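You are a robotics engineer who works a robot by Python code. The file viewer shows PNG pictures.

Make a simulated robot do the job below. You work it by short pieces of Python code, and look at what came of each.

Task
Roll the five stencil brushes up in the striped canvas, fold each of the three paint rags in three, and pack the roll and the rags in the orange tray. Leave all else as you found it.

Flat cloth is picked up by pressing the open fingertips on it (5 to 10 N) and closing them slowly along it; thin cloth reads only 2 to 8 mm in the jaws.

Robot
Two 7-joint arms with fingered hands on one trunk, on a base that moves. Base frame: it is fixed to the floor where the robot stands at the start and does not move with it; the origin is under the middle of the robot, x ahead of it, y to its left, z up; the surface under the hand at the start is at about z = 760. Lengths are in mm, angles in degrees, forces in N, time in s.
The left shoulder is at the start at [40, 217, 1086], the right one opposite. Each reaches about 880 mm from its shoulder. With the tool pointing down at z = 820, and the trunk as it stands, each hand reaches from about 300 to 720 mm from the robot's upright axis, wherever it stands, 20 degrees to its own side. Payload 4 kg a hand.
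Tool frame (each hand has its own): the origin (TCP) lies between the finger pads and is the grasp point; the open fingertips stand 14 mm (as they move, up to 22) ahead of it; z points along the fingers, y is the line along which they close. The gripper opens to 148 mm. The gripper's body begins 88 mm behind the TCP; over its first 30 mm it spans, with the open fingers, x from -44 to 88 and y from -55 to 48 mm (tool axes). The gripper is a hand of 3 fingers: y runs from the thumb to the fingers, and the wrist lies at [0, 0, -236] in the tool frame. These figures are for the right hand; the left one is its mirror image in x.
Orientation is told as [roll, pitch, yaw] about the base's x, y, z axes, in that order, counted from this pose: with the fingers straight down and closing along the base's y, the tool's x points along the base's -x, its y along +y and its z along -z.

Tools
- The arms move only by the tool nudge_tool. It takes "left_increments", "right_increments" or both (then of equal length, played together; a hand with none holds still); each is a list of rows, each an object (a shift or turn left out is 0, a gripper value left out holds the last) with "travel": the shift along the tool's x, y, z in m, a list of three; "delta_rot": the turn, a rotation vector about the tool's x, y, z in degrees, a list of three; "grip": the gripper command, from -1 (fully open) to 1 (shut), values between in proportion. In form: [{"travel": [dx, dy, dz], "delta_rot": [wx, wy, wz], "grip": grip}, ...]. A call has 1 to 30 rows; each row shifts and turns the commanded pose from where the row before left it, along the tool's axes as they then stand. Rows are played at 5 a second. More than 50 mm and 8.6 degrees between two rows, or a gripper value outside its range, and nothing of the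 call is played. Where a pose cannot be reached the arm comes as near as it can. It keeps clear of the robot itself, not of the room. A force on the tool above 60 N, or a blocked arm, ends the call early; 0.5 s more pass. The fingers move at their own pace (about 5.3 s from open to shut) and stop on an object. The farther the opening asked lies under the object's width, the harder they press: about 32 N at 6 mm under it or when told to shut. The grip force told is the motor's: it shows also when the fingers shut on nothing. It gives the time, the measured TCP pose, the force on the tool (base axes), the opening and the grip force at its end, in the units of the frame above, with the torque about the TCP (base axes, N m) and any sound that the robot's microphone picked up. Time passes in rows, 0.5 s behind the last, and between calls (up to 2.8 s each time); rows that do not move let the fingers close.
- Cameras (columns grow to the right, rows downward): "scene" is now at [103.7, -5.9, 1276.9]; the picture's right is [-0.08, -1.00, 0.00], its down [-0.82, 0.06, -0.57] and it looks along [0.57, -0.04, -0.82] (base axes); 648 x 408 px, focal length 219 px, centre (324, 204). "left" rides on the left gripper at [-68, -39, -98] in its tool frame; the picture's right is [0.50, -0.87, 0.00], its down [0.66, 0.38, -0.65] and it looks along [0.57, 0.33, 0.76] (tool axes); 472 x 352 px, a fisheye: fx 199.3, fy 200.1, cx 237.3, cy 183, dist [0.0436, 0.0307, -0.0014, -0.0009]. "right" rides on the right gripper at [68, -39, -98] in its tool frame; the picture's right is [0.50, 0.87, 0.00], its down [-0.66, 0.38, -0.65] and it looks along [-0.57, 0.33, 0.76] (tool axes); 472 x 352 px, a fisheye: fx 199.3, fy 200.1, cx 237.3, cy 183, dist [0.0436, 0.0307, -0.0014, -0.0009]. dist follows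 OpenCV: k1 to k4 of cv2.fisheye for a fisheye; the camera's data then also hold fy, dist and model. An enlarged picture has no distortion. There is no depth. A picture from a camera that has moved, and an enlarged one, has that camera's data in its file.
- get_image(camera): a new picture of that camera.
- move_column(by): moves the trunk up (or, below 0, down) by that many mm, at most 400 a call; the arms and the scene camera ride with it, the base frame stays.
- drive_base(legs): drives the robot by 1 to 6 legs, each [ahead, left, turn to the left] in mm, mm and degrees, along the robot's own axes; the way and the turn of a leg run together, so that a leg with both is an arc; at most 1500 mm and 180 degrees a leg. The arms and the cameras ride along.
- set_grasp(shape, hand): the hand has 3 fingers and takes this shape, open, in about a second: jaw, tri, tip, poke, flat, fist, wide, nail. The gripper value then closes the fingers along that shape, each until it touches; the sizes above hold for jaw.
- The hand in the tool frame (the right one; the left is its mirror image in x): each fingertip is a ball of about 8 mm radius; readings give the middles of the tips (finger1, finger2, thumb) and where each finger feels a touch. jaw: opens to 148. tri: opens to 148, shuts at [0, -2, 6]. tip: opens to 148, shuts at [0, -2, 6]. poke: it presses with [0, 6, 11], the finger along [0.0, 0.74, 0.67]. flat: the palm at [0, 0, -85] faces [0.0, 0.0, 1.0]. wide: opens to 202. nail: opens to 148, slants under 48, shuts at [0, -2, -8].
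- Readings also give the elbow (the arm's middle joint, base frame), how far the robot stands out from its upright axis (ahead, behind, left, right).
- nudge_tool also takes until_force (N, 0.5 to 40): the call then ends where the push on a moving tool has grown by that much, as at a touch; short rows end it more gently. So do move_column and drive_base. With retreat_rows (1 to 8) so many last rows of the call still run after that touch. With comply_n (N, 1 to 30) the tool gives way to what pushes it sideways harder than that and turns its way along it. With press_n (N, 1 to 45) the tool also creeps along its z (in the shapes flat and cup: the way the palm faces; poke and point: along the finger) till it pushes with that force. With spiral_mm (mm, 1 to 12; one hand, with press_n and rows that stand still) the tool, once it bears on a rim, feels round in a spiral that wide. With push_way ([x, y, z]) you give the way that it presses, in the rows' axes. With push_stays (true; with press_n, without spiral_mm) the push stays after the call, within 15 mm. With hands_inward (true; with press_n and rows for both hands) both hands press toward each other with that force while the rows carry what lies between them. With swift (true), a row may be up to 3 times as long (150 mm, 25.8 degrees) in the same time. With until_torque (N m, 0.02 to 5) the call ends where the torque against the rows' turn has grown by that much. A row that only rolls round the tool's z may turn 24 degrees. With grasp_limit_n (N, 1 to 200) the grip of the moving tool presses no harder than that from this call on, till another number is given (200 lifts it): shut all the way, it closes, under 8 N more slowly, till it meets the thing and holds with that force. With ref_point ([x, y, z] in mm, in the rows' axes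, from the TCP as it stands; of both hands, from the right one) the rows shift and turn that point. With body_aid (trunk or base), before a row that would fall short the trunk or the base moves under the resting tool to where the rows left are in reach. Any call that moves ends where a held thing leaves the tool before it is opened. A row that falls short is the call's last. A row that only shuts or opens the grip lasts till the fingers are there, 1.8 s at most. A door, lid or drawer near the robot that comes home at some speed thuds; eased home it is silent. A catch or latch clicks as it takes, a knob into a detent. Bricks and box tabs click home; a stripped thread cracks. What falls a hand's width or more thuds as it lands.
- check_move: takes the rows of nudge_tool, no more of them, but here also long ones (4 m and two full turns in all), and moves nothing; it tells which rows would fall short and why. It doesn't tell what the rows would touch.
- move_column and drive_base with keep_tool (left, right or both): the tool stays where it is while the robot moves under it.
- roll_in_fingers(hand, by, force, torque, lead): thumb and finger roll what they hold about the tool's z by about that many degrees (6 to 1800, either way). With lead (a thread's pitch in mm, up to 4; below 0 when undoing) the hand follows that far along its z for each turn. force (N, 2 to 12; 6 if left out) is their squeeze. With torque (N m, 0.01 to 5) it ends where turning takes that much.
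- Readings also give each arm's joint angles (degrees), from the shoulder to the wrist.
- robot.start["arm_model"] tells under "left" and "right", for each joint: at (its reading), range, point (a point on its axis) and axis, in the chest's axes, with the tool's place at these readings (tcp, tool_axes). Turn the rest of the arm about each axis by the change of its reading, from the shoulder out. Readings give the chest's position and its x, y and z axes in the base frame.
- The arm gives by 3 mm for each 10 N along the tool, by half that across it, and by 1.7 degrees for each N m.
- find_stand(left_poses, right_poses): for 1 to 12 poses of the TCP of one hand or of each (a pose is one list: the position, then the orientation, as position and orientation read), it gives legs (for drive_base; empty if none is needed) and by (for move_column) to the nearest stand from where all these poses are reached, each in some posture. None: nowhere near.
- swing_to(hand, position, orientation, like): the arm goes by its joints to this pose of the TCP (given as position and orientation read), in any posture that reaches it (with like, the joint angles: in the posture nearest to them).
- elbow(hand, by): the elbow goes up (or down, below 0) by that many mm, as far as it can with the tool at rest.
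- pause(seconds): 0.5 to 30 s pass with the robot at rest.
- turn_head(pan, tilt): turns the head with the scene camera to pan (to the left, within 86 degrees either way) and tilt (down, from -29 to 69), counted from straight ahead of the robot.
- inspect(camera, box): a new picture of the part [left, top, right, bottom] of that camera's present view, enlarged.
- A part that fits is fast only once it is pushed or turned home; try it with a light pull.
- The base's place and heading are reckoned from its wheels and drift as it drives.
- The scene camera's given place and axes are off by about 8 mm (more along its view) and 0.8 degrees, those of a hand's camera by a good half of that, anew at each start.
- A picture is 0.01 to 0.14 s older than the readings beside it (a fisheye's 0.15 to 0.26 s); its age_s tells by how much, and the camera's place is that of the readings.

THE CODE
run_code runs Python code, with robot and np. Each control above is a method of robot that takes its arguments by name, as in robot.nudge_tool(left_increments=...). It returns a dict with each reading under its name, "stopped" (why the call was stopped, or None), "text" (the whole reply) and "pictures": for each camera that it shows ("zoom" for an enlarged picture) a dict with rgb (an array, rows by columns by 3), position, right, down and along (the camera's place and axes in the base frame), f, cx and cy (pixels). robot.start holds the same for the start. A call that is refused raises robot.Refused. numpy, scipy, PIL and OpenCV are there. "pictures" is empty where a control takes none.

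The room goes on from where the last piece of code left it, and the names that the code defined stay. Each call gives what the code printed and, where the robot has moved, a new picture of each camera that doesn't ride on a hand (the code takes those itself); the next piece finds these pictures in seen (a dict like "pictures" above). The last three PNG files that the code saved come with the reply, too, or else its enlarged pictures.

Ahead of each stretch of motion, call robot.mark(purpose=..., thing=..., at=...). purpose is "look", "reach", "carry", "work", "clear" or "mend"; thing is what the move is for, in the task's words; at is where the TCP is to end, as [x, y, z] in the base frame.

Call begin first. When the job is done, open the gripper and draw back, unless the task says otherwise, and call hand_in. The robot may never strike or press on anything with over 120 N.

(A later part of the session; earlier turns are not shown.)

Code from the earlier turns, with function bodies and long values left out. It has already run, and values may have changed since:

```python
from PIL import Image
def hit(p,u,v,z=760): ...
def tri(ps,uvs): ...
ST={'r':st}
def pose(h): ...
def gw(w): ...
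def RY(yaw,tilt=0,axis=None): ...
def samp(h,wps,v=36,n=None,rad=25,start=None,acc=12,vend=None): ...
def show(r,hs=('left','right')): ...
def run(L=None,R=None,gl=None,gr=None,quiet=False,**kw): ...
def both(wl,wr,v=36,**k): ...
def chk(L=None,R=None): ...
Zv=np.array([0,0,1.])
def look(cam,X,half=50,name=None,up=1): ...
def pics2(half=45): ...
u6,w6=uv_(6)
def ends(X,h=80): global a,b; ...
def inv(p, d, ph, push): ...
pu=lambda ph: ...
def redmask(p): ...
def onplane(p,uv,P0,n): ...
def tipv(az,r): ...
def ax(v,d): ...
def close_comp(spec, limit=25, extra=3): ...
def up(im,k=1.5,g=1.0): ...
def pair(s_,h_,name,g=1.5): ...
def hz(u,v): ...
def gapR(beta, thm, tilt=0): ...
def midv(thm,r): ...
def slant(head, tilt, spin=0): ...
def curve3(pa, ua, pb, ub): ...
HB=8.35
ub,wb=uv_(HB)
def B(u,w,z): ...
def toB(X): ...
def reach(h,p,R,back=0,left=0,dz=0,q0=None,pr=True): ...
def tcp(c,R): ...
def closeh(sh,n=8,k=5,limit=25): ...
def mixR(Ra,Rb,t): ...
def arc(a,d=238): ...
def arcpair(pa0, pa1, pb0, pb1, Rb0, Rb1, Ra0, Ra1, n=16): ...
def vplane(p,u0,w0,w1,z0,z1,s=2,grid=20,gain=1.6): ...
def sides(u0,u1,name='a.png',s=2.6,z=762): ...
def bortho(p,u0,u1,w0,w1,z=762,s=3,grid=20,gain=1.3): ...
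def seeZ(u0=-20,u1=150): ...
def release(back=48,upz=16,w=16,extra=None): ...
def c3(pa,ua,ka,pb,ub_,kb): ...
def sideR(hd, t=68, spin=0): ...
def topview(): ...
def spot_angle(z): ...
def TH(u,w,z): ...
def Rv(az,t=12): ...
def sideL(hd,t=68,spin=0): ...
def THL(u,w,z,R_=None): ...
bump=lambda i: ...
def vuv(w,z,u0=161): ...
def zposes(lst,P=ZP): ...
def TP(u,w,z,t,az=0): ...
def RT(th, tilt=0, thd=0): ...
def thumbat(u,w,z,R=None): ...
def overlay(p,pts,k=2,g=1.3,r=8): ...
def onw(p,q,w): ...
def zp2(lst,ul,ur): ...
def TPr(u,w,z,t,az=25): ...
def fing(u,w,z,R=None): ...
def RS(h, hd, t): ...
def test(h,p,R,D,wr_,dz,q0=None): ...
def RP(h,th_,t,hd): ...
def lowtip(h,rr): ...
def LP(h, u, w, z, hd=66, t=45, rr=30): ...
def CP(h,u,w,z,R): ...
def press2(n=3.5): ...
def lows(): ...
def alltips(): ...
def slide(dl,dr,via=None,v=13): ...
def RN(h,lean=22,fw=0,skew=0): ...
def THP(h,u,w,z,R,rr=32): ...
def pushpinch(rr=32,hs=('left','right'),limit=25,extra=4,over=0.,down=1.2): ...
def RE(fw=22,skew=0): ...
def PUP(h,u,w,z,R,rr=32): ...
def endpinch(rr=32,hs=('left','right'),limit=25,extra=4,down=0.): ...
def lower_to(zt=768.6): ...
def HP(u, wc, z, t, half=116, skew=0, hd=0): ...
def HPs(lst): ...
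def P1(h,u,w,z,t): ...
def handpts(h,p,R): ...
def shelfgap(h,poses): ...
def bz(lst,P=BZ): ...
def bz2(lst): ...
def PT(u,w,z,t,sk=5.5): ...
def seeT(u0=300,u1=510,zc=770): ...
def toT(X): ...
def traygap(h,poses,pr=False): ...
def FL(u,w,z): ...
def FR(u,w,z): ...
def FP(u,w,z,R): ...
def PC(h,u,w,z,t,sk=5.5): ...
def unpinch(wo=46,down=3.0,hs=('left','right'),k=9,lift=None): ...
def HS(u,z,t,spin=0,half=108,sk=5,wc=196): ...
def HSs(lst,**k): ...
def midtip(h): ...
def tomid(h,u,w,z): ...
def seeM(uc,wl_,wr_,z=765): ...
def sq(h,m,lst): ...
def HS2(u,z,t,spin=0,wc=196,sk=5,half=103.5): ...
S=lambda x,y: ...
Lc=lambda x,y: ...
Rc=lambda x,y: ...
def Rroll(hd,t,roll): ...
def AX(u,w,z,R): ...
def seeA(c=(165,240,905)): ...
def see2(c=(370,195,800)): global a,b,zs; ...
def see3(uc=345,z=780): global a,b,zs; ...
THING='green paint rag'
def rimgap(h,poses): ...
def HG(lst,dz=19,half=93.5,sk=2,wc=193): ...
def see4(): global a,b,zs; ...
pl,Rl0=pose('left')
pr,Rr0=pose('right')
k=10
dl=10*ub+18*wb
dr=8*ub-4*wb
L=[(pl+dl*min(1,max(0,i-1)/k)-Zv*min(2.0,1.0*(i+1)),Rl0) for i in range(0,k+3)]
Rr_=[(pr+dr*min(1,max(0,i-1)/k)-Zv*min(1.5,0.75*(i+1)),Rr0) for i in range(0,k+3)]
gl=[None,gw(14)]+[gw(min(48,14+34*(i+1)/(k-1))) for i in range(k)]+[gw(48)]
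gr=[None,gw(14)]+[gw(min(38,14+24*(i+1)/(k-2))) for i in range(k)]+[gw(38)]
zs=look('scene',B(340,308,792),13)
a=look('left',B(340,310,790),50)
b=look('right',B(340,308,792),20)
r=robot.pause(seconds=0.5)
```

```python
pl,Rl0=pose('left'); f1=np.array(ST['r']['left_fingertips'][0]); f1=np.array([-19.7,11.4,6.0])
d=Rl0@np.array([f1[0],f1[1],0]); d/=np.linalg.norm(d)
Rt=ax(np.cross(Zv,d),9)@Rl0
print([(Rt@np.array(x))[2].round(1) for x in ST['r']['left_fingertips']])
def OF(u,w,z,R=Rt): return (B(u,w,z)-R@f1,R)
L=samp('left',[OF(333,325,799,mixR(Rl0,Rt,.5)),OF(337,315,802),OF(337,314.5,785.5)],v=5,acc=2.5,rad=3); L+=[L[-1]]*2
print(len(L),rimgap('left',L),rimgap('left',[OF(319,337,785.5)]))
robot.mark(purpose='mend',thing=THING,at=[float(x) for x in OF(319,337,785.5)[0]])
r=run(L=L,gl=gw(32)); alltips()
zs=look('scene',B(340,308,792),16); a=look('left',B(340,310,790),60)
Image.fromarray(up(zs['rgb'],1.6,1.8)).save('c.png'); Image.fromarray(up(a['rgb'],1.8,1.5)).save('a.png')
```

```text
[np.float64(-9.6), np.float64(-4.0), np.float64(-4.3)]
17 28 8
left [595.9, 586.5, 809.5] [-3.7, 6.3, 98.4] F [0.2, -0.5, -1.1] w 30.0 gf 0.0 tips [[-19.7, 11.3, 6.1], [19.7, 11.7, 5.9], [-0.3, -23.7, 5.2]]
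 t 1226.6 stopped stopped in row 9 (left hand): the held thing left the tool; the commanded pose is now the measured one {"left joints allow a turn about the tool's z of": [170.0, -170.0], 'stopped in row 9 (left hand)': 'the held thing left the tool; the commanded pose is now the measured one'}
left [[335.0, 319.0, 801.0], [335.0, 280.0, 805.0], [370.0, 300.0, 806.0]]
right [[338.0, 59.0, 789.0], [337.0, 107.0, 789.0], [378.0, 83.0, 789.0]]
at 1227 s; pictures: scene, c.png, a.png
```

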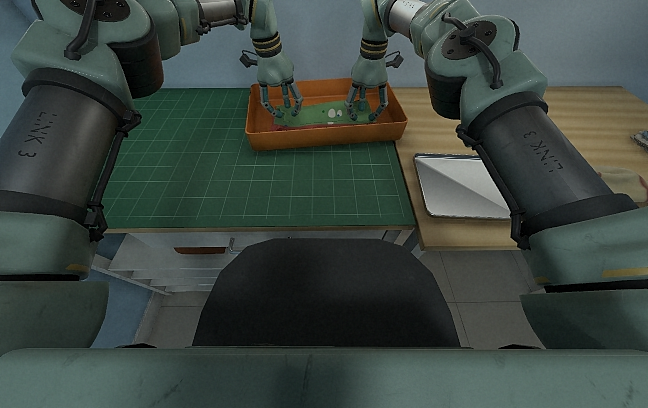

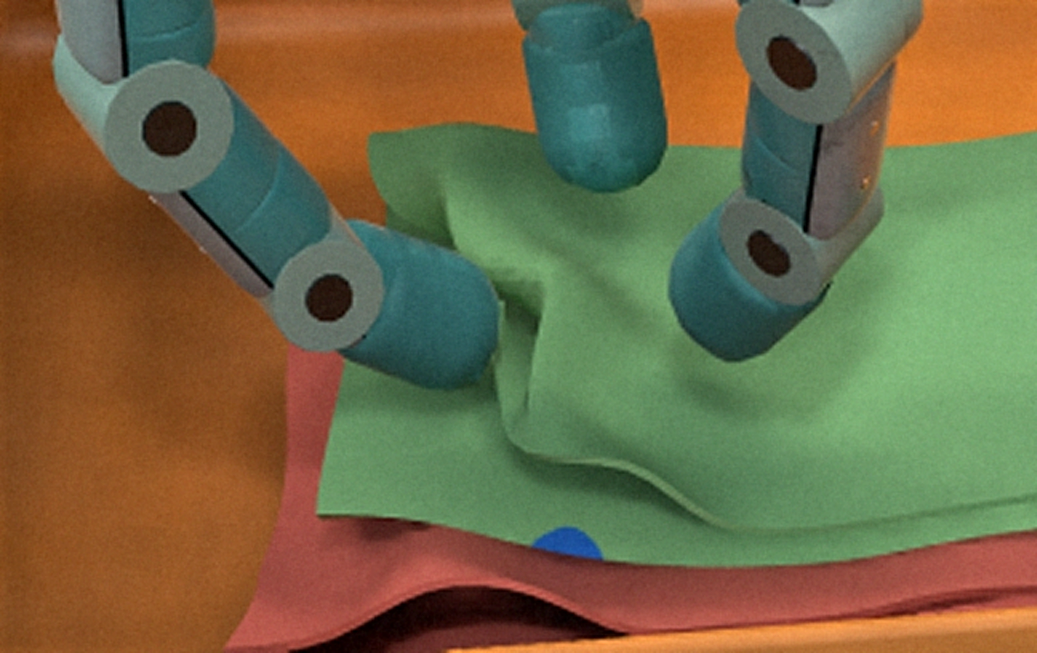

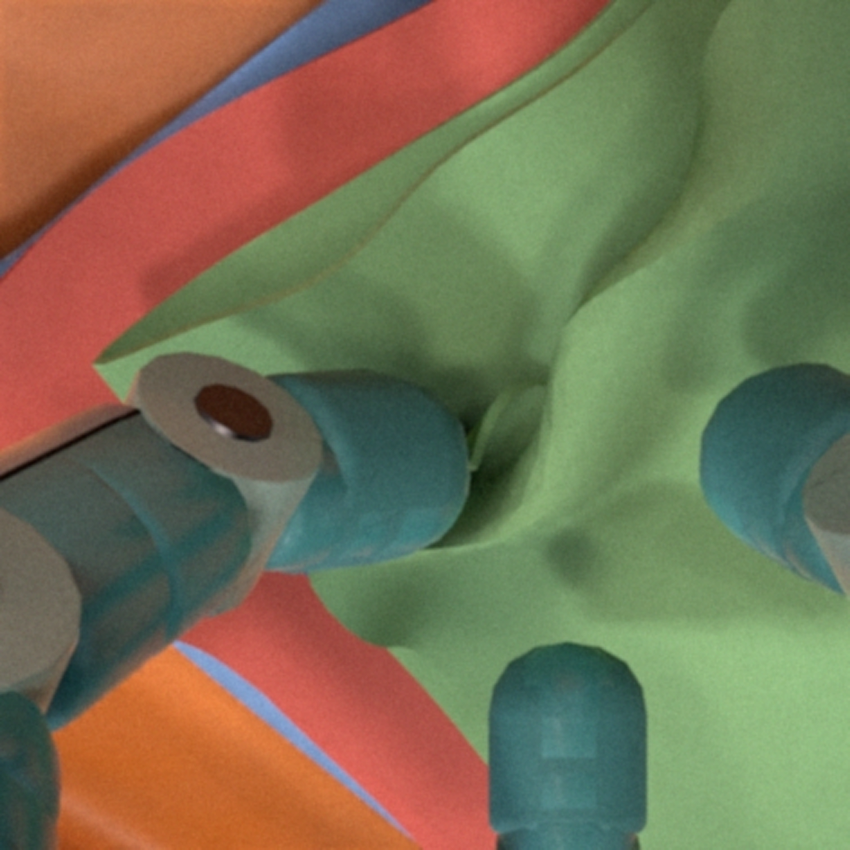

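```python
L=samp('left',[OF(336,321,808),OF(337,317,809)],v=4,acc=2.5,rad=3); L+=[L[-1]]
r=run(L=L); alltips()
def seeL(c=(340,308,792)):
    global zs,a
    zs=look('scene',B(*c),16); a=look('left',B(*c),60)
    Image.fromarray(up(zs['rgb'],1.9,1.8)).save('c.png'); Image.fromarray(up(a['rgb'],2,1.5)).save('a.png')
seeL()
```

```text
left [599.9, 583.6, 819.1] [-4.5, 7.8, 98.3] F [0.3, -1.3, -1.9] w 30.4 gf 0.0 tips [[-19.7, 11.3, 6.1], [20.9, 11.6, 5.6], [-0.3, -23.7, 5.2]]
 t 1228.7 stopped None {"left joints allow a turn about the tool's z of": [170.0, -170.0]}
left [[339.0, 316.0, 810.0], [339.0, 275.0, 816.0], [374.0, 297.0, 816.0]]
right [[338.0, 59.0, 789.0], [337.0, 107.0, 789.0], [378.0, 83.0, 789.0]]
at 1229 s; pictures: scene, c.png, a.png
```

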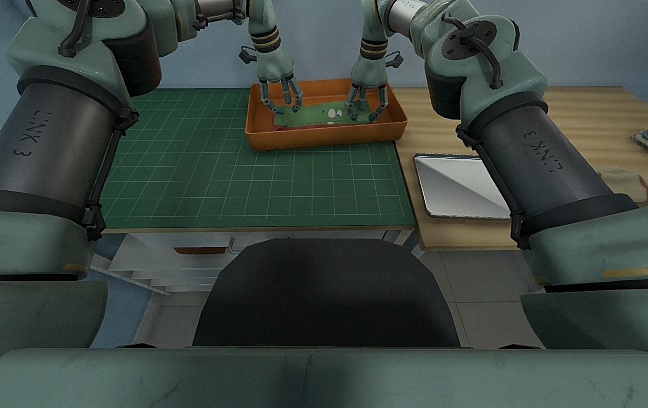

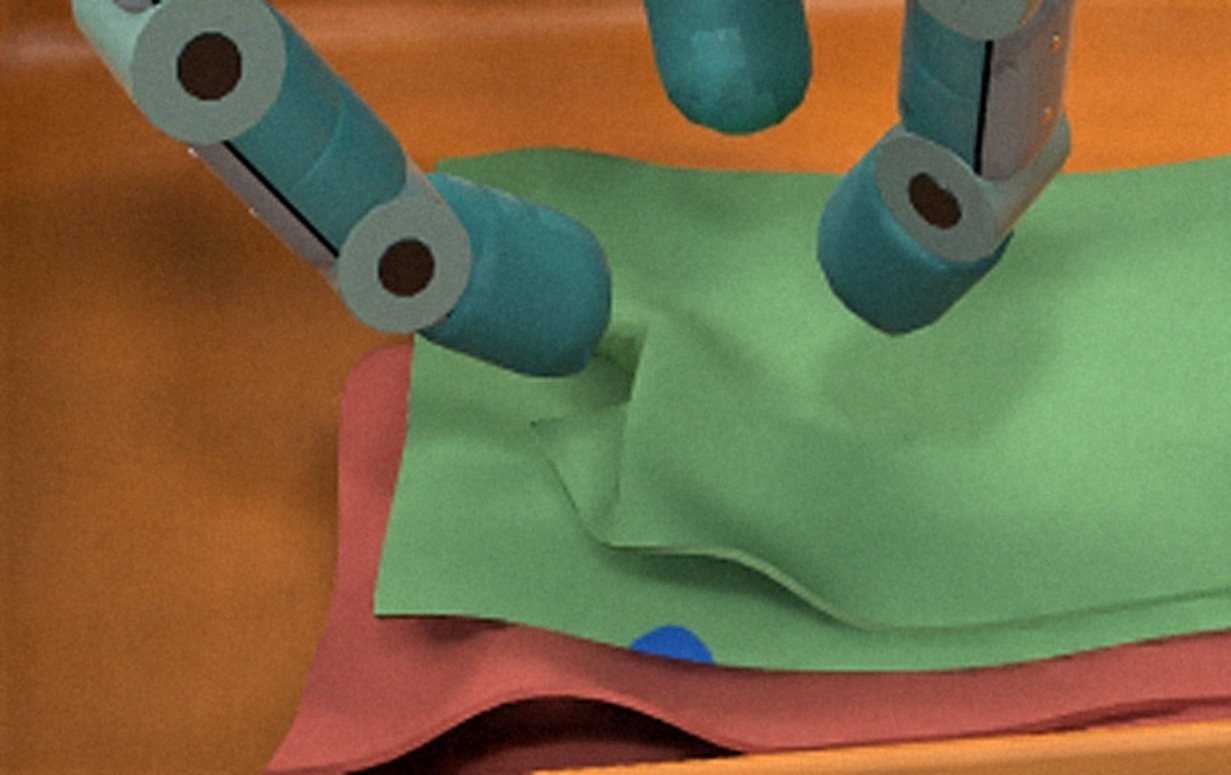

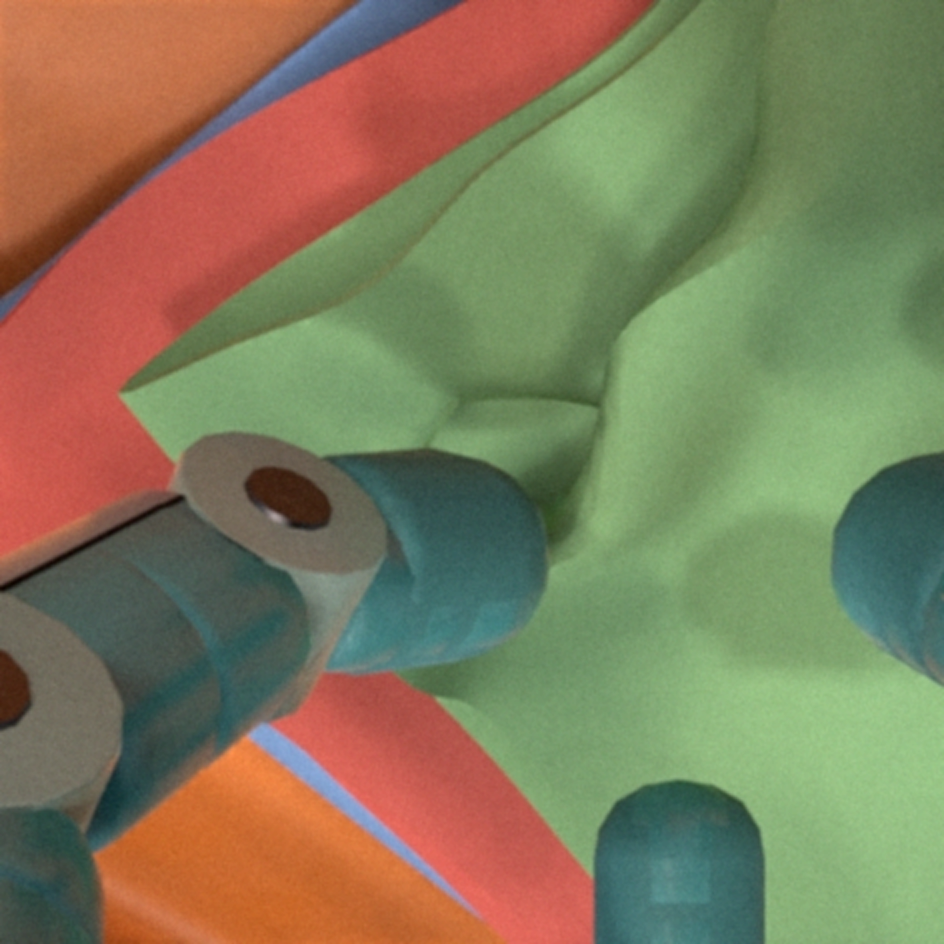

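```python
X,e=tri([zs,a],[S(533,423),np.array([457,402])/2]); tp=toB(X); print('tip',tp.round(),e)
u_,w_=tp[0]-4,tp[1]-6
L=samp('left',[OF(u_,w_,796),OF(u_,w_,785.5)],v=5,acc=2.5,rad=3); L+=[L[-1]]*2
r=run(L=L); alltips()
F=r['left_contact_force'][2]; print(F)
if not r['stopped'] and F<5:
    zt=785.5 if F>0 else 784.3
    L=samp('left',[OF(u_-2,w_+2,zt),OF(320,333,zt)],v=4,acc=2,rad=3); L+=[L[-1]]
    print(rimgap('left',L))
    r=run(L=L); alltips()
seeL((335,315,790))
```

```text
tip [342. 319. 788.] [array([ 4. , -2.5]), array([-4.5, -3.3])]
left [598.9, 581.8, 795.0] [-4.5, 7.8, 98.3] F [0.7, -1.7, 0.2] w 30.8 gf 0.0 tips [[-19.7, 11.3, 6.1], [20.9, 11.6, 5.6], [-0.3, -23.7, 5.2]]
 t 1230.5 stopped None {'left_mean force': [0.68, -1.36, 0.16], 'right_mean force': [-0.96, -0.89, -0.3], "left joints allow a turn about the tool's z of": [170.0, -170.0]}
left [[338.0, 314.0, 785.0], [337.0, 274.0, 791.0], [373.0, 295.0, 792.0]]
right [[338.0, 59.0, 789.0], [337.0, 107.0, 789.0], [378.0, 83.0, 789.0]]
0.2
12
left [578.7, 597.3, 794.8] [-4.0, 8.3, 98.4] F [1.0, -2.0, -0.7] w 30.8 gf 0.0 tips [[-21.4, 12.1, 6.3], [20.9, 11.6, 5.6], [-0.3, -23.7, 5.2]]
 t 1232.7 stopped None {"left joints allow a turn about the tool's z of": [180.0, -160.0]}
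left [[319.0, 334.0, 785.0], [320.0, 292.0, 791.0], [355.0, 313.0, 791.0]]
right [[338.0, 59.0, 789.0], [337.0, 107.0, 789.0], [378.0, 83.0, 789.0]]
at 1233 s; pictures: scene, c.png, a.png
```

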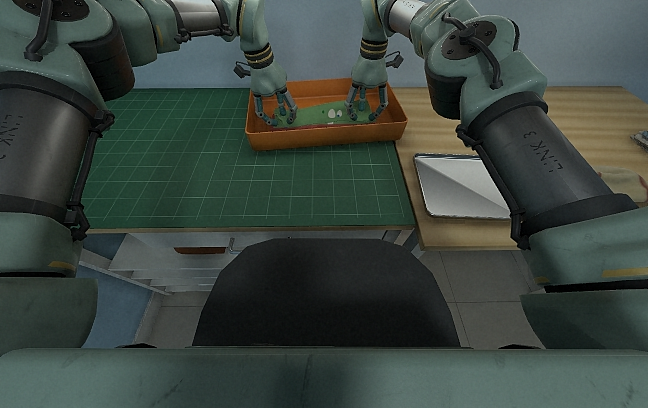

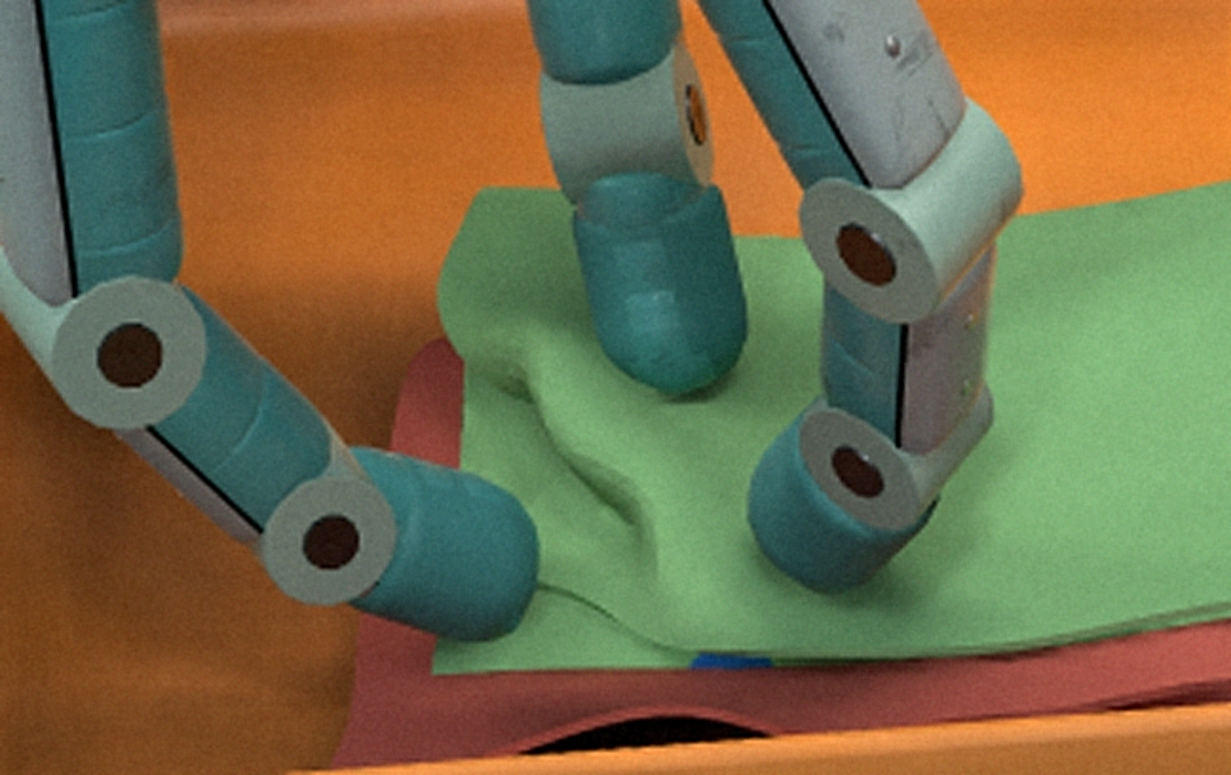

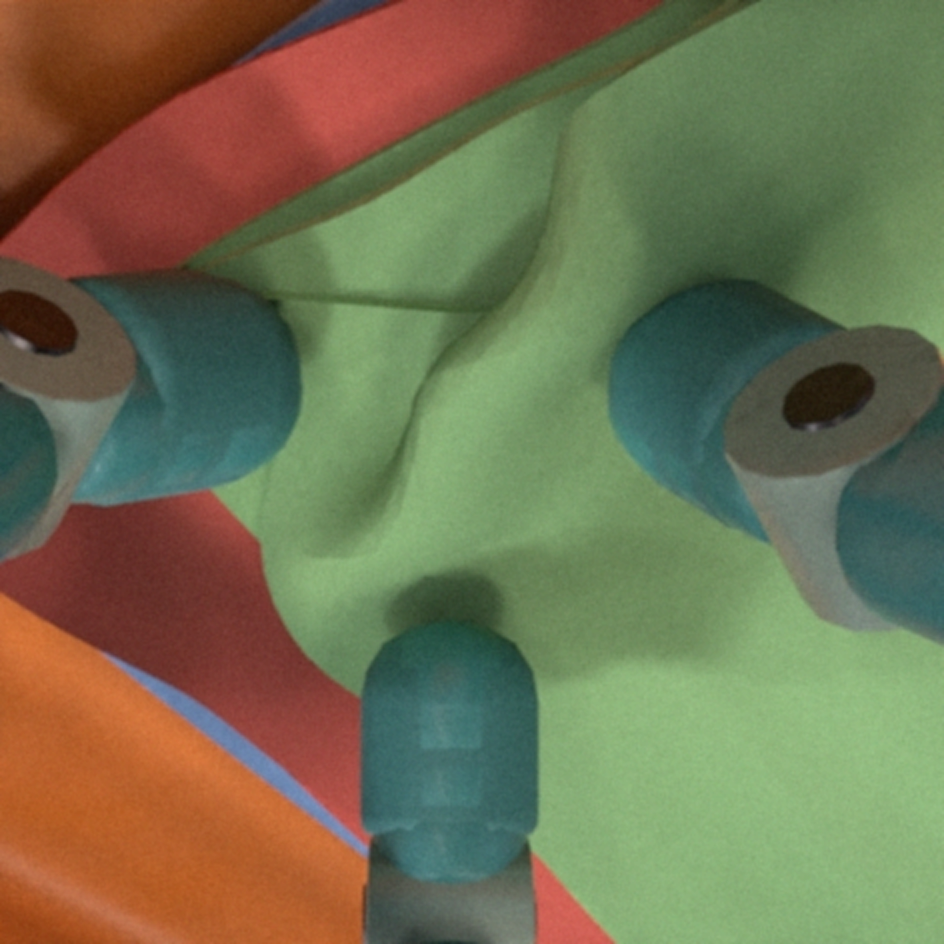

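```python
pr,Rr0=pose('right')
L=[OF(316,334.5,785),OF(313,335,785),OF(312,335,785),OF(312,335,788),OF(312,334,796),OF(312,332,808)]
Rr_=[(pr,Rr0)]*3+[(pr+z*Zv,Rr0) for z in (3,11,22)]
wl=[AX(312,305,835,RT(1,10,1)),AX(295,305,858,RT(2,20,2))]; wr=[AX(340,84,835,RT(1,12,1)),AX(305,84,858,RT(2,20,2))]
n=8
L+=samp('left',wl,v=12,acc=6,rad=12,start=L[-1],n=n); Rr_+=samp('right',wr,v=12,acc=6,rad=12,start=Rr_[-1],n=n)
g=(rimgap('left',L),rimgap('right',Rr_),shelfgap('left',L),shelfgap('right',Rr_)); print(g); t=chk(L,Rr_)
if 'every row' in t and min(g)>=8:
    robot.mark(purpose='clear',thing=THING,at=[float(x) for x in L[-1][0]])
    r=run(L,Rr_); see3(355,784); alltips()
```

```text
(9, 39, 11, 6)
every row is in reach
left fingertips at the last pose, as now bent (base frame): [[530.0, 602.0, 854.0], [537.0, 561.0, 854.0], [567.0, 587.0, 866.0]]
right fingertips at the last pose, as now bent (base frame): [[576.0, 340.0, 853.0], [567.0, 386.0, 853.0], [609.0, 369.0, 867.0]]
at 1233 s; pictures: scene
```

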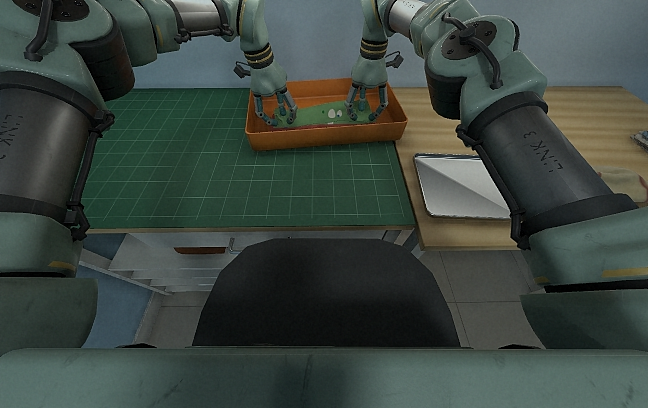

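```python
L=[OF(316,334.5,785),OF(313,335,785),OF(312,335,785),OF(312,335,788),OF(312,334,796),OF(312,332,808)]
Rr_=[(pr,Rr0)]*3+[(pr+z*Zv,Rr0) for z in (3,11,22)]
wl=[AX(312,305,828,RT(1,14,1)),AX(292,305,852,RT(2,25,2))]; wr=[AX(338,84,826,RT(1,15,1)),AX(303,84,852,RT(2,26,2))]
n=9
L+=samp('left',wl,v=12,acc=6,rad=12,start=L[-1],n=n); Rr_+=samp('right',wr,v=12,acc=6,rad=12,start=Rr_[-1],n=n)
g=(rimgap('left',L),rimgap('right',Rr_),shelfgap('left',L),shelfgap('right',Rr_)); print(g); t=chk(L,Rr_)
if 'every row' in t and min(g)>=8:
    robot.mark(purpose='clear',thing=THING,at=[float(x) for x in L[-1][0]])
    r=run(L,Rr_); see3(355,784); alltips()
```

```text
(9, 32, 24, 22)
every row is in reach
left fingertips at the last pose, as now bent (base frame): [[527.0, 602.0, 847.0], [535.0, 560.0, 847.0], [563.0, 587.0, 862.0]]
right fingertips at the last pose, as now bent (base frame): [[575.0, 340.0, 846.0], [565.0, 386.0, 846.0], [606.0, 369.0, 864.0]]
left [538.3, 582.6, 857.6] [-25.1, -0.2, 100.5] F [-0.2, -0.3, -2.0] w 30.8 gf 0.0 tips [[-21.4, 12.1, 6.3], [20.9, 11.6, 5.6], [-0.3, -23.7, 5.2]]
right [578.9, 363.9, 857.2] [-26.1, 0.1, 100.4] F [0.4, -2.0, 0.5] w 38.2 gf 0.0 tips [[23.5, 13.0, 5.8], [-24.7, 14.0, 5.9], [-0.1, -27.3, 5.6]]
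 t 1236.4 stopped None {"left joints allow a turn about the tool's z of": [220.0, -150.0], "right joints allow a turn about the tool's z of": [160.0, -220.0]}
left [[280.0, 326.0, 847.0], [281.0, 284.0, 848.0], [312.0, 306.0, 863.0]]
right [[289.0, 59.0, 846.0], [286.0, 107.0, 846.0], [324.0, 84.0, 864.0]]
at 1236 s; pictures: scene, c.png, a.png, b.png
```

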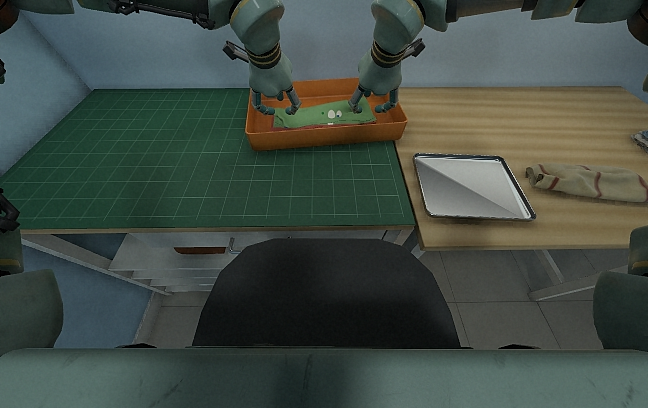

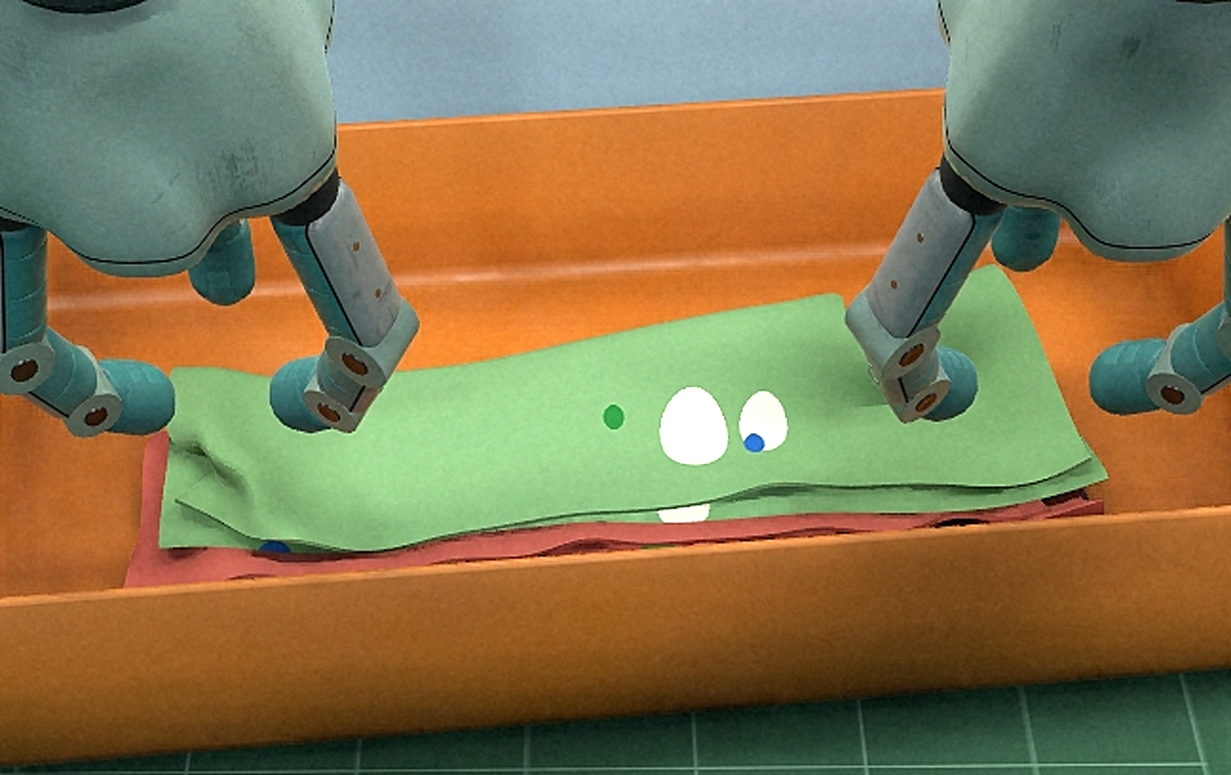

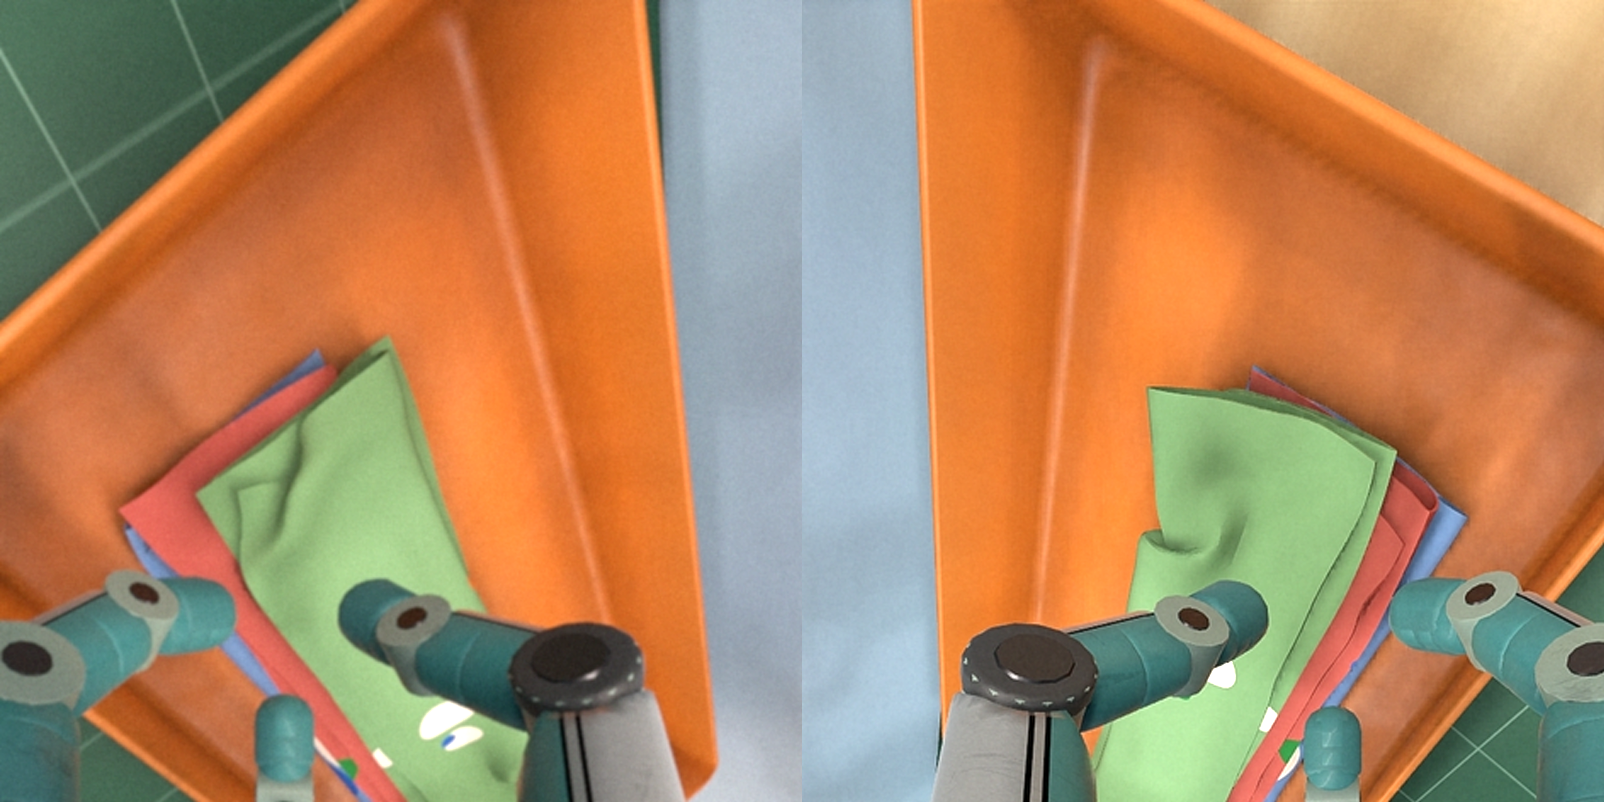

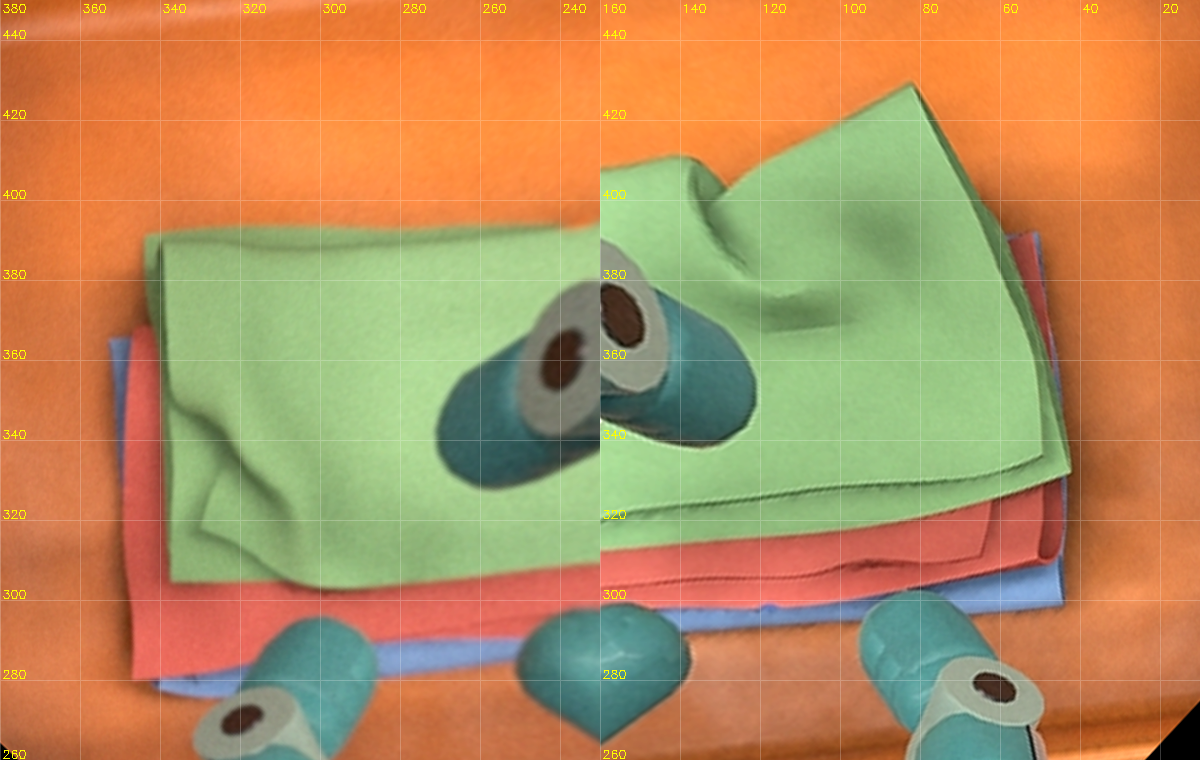

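```python
THING='roll of stencil brushes'
zs=look('scene',np.array([454,-190,775.]),45); Image.fromarray(up(zs['rgb'],1.9,1.4)).save('c.png')
print(toB([454,-55,775]).round(),toB([454,-325,775]).round(),toB([0,-246,0]).round(),toB([-55.1,386.7,0]).round(),HB,u6)
Image.fromarray(bortho(zs,-20,200,-650,-250,z=778,s=3,gain=1.2)).save('b.png')
print(ST['r']['robot x, y, heading'])
```

```text
[ 113. -314.  775.] [  73. -581.  775.] [-364. -437.    0.] [-327.  197.    0.] 8.35 [0.9945219  0.10452846 0.        ]
[-55.1, 386.7, 8.0]
at 1236 s; pictures: c.png, b.png
```

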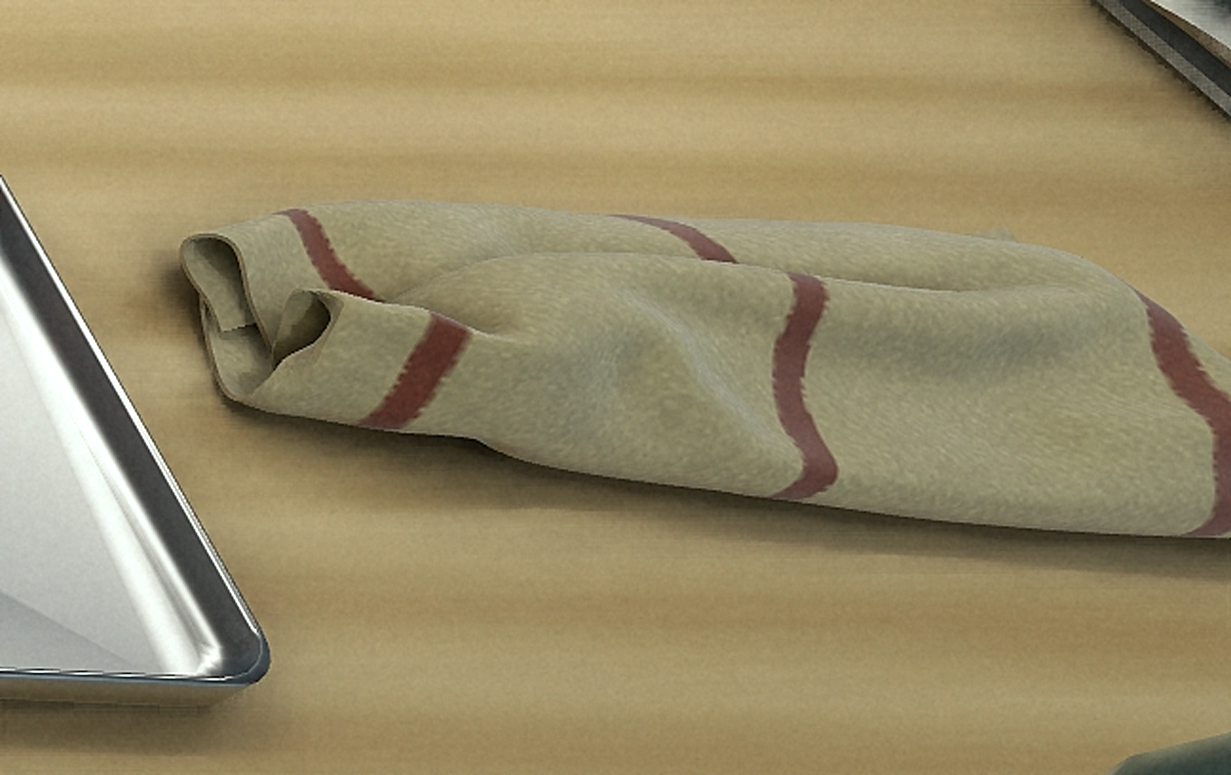

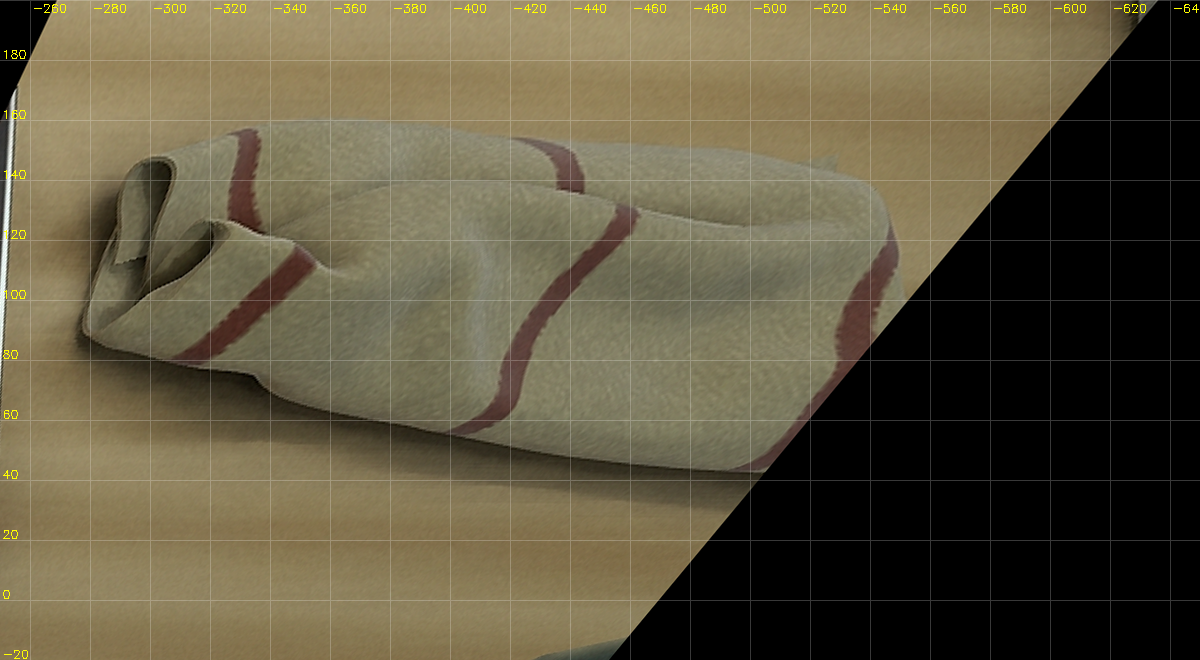

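```python
RLr=ax(u6,14)@RY(67); RRr=ax(u6,-6)@RY(122)
wl=[AX(255,306,866,mixR(RT(2,25,2),RLr,0.25)),AX(150,312,872,RLr)]; wr=[AX(265,82,866,mixR(RT(2,26,2),RRr,0.25)),AX(122,70,872,RRr)]
L,Rr_=both(wl,wr,v=26,acc=8,rad=25)
g=(rimgap('left',L),rimgap('right',Rr_),shelfgap('left',L),shelfgap('right',Rr_)); print(len(L),g); t=chk(L,Rr_)
if 'every row' in t and min(g)>=12:
    robot.mark(purpose='reach',thing=THING,at=[float(x) for x in B(113,-322,878)])
    n=len(L); gg=[None]*4+[gw(62)]*(n-4)
    r=run(L,Rr_,gl=gg,gr=gg); alltips()
    r=robot.drive_base(legs=[[-33,-130,0],[0,-504,0]]); ST['r']=r; print(r['text']); alltips()
    zs=look('scene',B(100,-440,775),60); Image.fromarray(up(zs['rgb'],1.9,1.4)).save('c.png')
    a=look('left',B(110,-335,775),85); b=look('right',B(80,-555,775),85)
    Image.fromarray(np.hstack([up(a['rgb'],1.7,1.3),up(b['rgb'],1.7,1.3)])).save('a.png')
```

```text
12 (31, 27, 68, 64)
every row is in reach
left fingertips at the last pose, as now bent (base frame): [[398.0, 593.0, 878.0], [382.0, 555.0, 869.0], [423.0, 560.0, 869.0]]
right fingertips at the last pose, as now bent (base frame): [[409.0, 300.0, 875.0], [383.0, 339.0, 870.0], [431.0, 340.0, 871.0]]
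left [400.6, 567.9, 877.7] [6.8, -12.2, 66.4] F [0.5, -1.4, -0.9] w 60.2 gf 0.0 tips [[-33.1, 19.0, 6.2], [33.9, 19.5, 6.3], [0.2, -39.3, 4.8]]
right [408.1, 326.8, 878.1] [2.5, 5.4, 122.0] F [-0.1, -0.6, 0.1] w 61.6 gf 0.0 tips [[33.0, 19.4, 5.5], [-34.6, 19.5, 6.7], [0.7, -39.1, 6.3]]
 t 1239.6 stopped None {"left joints allow a turn about the tool's z of": [170.0, -170.0], "right joints allow a turn about the tool's z of": [160.0, -180.0]}
left [[151.0, 349.0, 881.0], [116.0, 294.0, 867.0], [184.0, 292.0, 868.0]]
right [[118.0, 32.0, 877.0], [91.0, 94.0, 869.0], [159.0, 85.0, 870.0]]
time_s: 1243.6
left_position: [458.6, -65.0, 877.4]
left_orientation: [6.7, -12.1, 67.1]
left_contact_force: [0.8, -1.7, -0.9]
left_wrist_torque: [0.34, 0.12, 0.05]
left_width: 60.2
left_gripper_force: 0.0
left_shape: jaw
left_fingertips: [[-33.1, 19.0, 6.2], [33.9, 19.5, 6.3], [0.2, -39.3, 4.8]]
left_joint angles: [128.2, 15.7, -122.7, 98.2, -90.0, 97.0, 6.3]
left_elbow: [292.0, 83.0, 1195.0]
right_position: [467.5, -305.9, 878.0]
right_orientation: [2.7, 5.3, 122.7]
right_contact_force: [-0.6, -0.2, -0.9]
right_wrist_torque: [0.05, -0.06, -0.04]
right_width: 61.6
right_gripper_force: 0.2
right_shape: jaw
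right_fingertips: [[33.0, 19.4, 5.5], [-34.6, 19.5, 6.7], [0.7, -39.1, 6.3]]
right_joint angles: [127.0, 23.8, -117.3, 106.0, -89.4, 93.6, 17.5]
right_elbow: [377.0, -542.0, 1183.0]
trunk travel left (down, up): [-156.0, 350.0]
robot x, y, heading: [7.1, -251.7, 8.1]
stands out: [570.0, 280.0, 360.0, 410.0]
chest position: [11.1, -251.5, 985.1]
chest axes: [[0.9891, 0.1469, -0.0045], [-0.1469, 0.9891, -0.0013], [0.0043, 0.0019, 1.0]]
head pan, tilt: [-0.1, 56.0]
left [[116.0, -286.0, 880.0], [82.0, -341.0, 866.0], [150.0, -343.0, 868.0]]
right [[85.0, -602.0, 876.0], [58.0, -541.0, 869.0], [125.0, -549.0, 870.0]]
at 1244 s; pictures: scene, c.png, a.png
```

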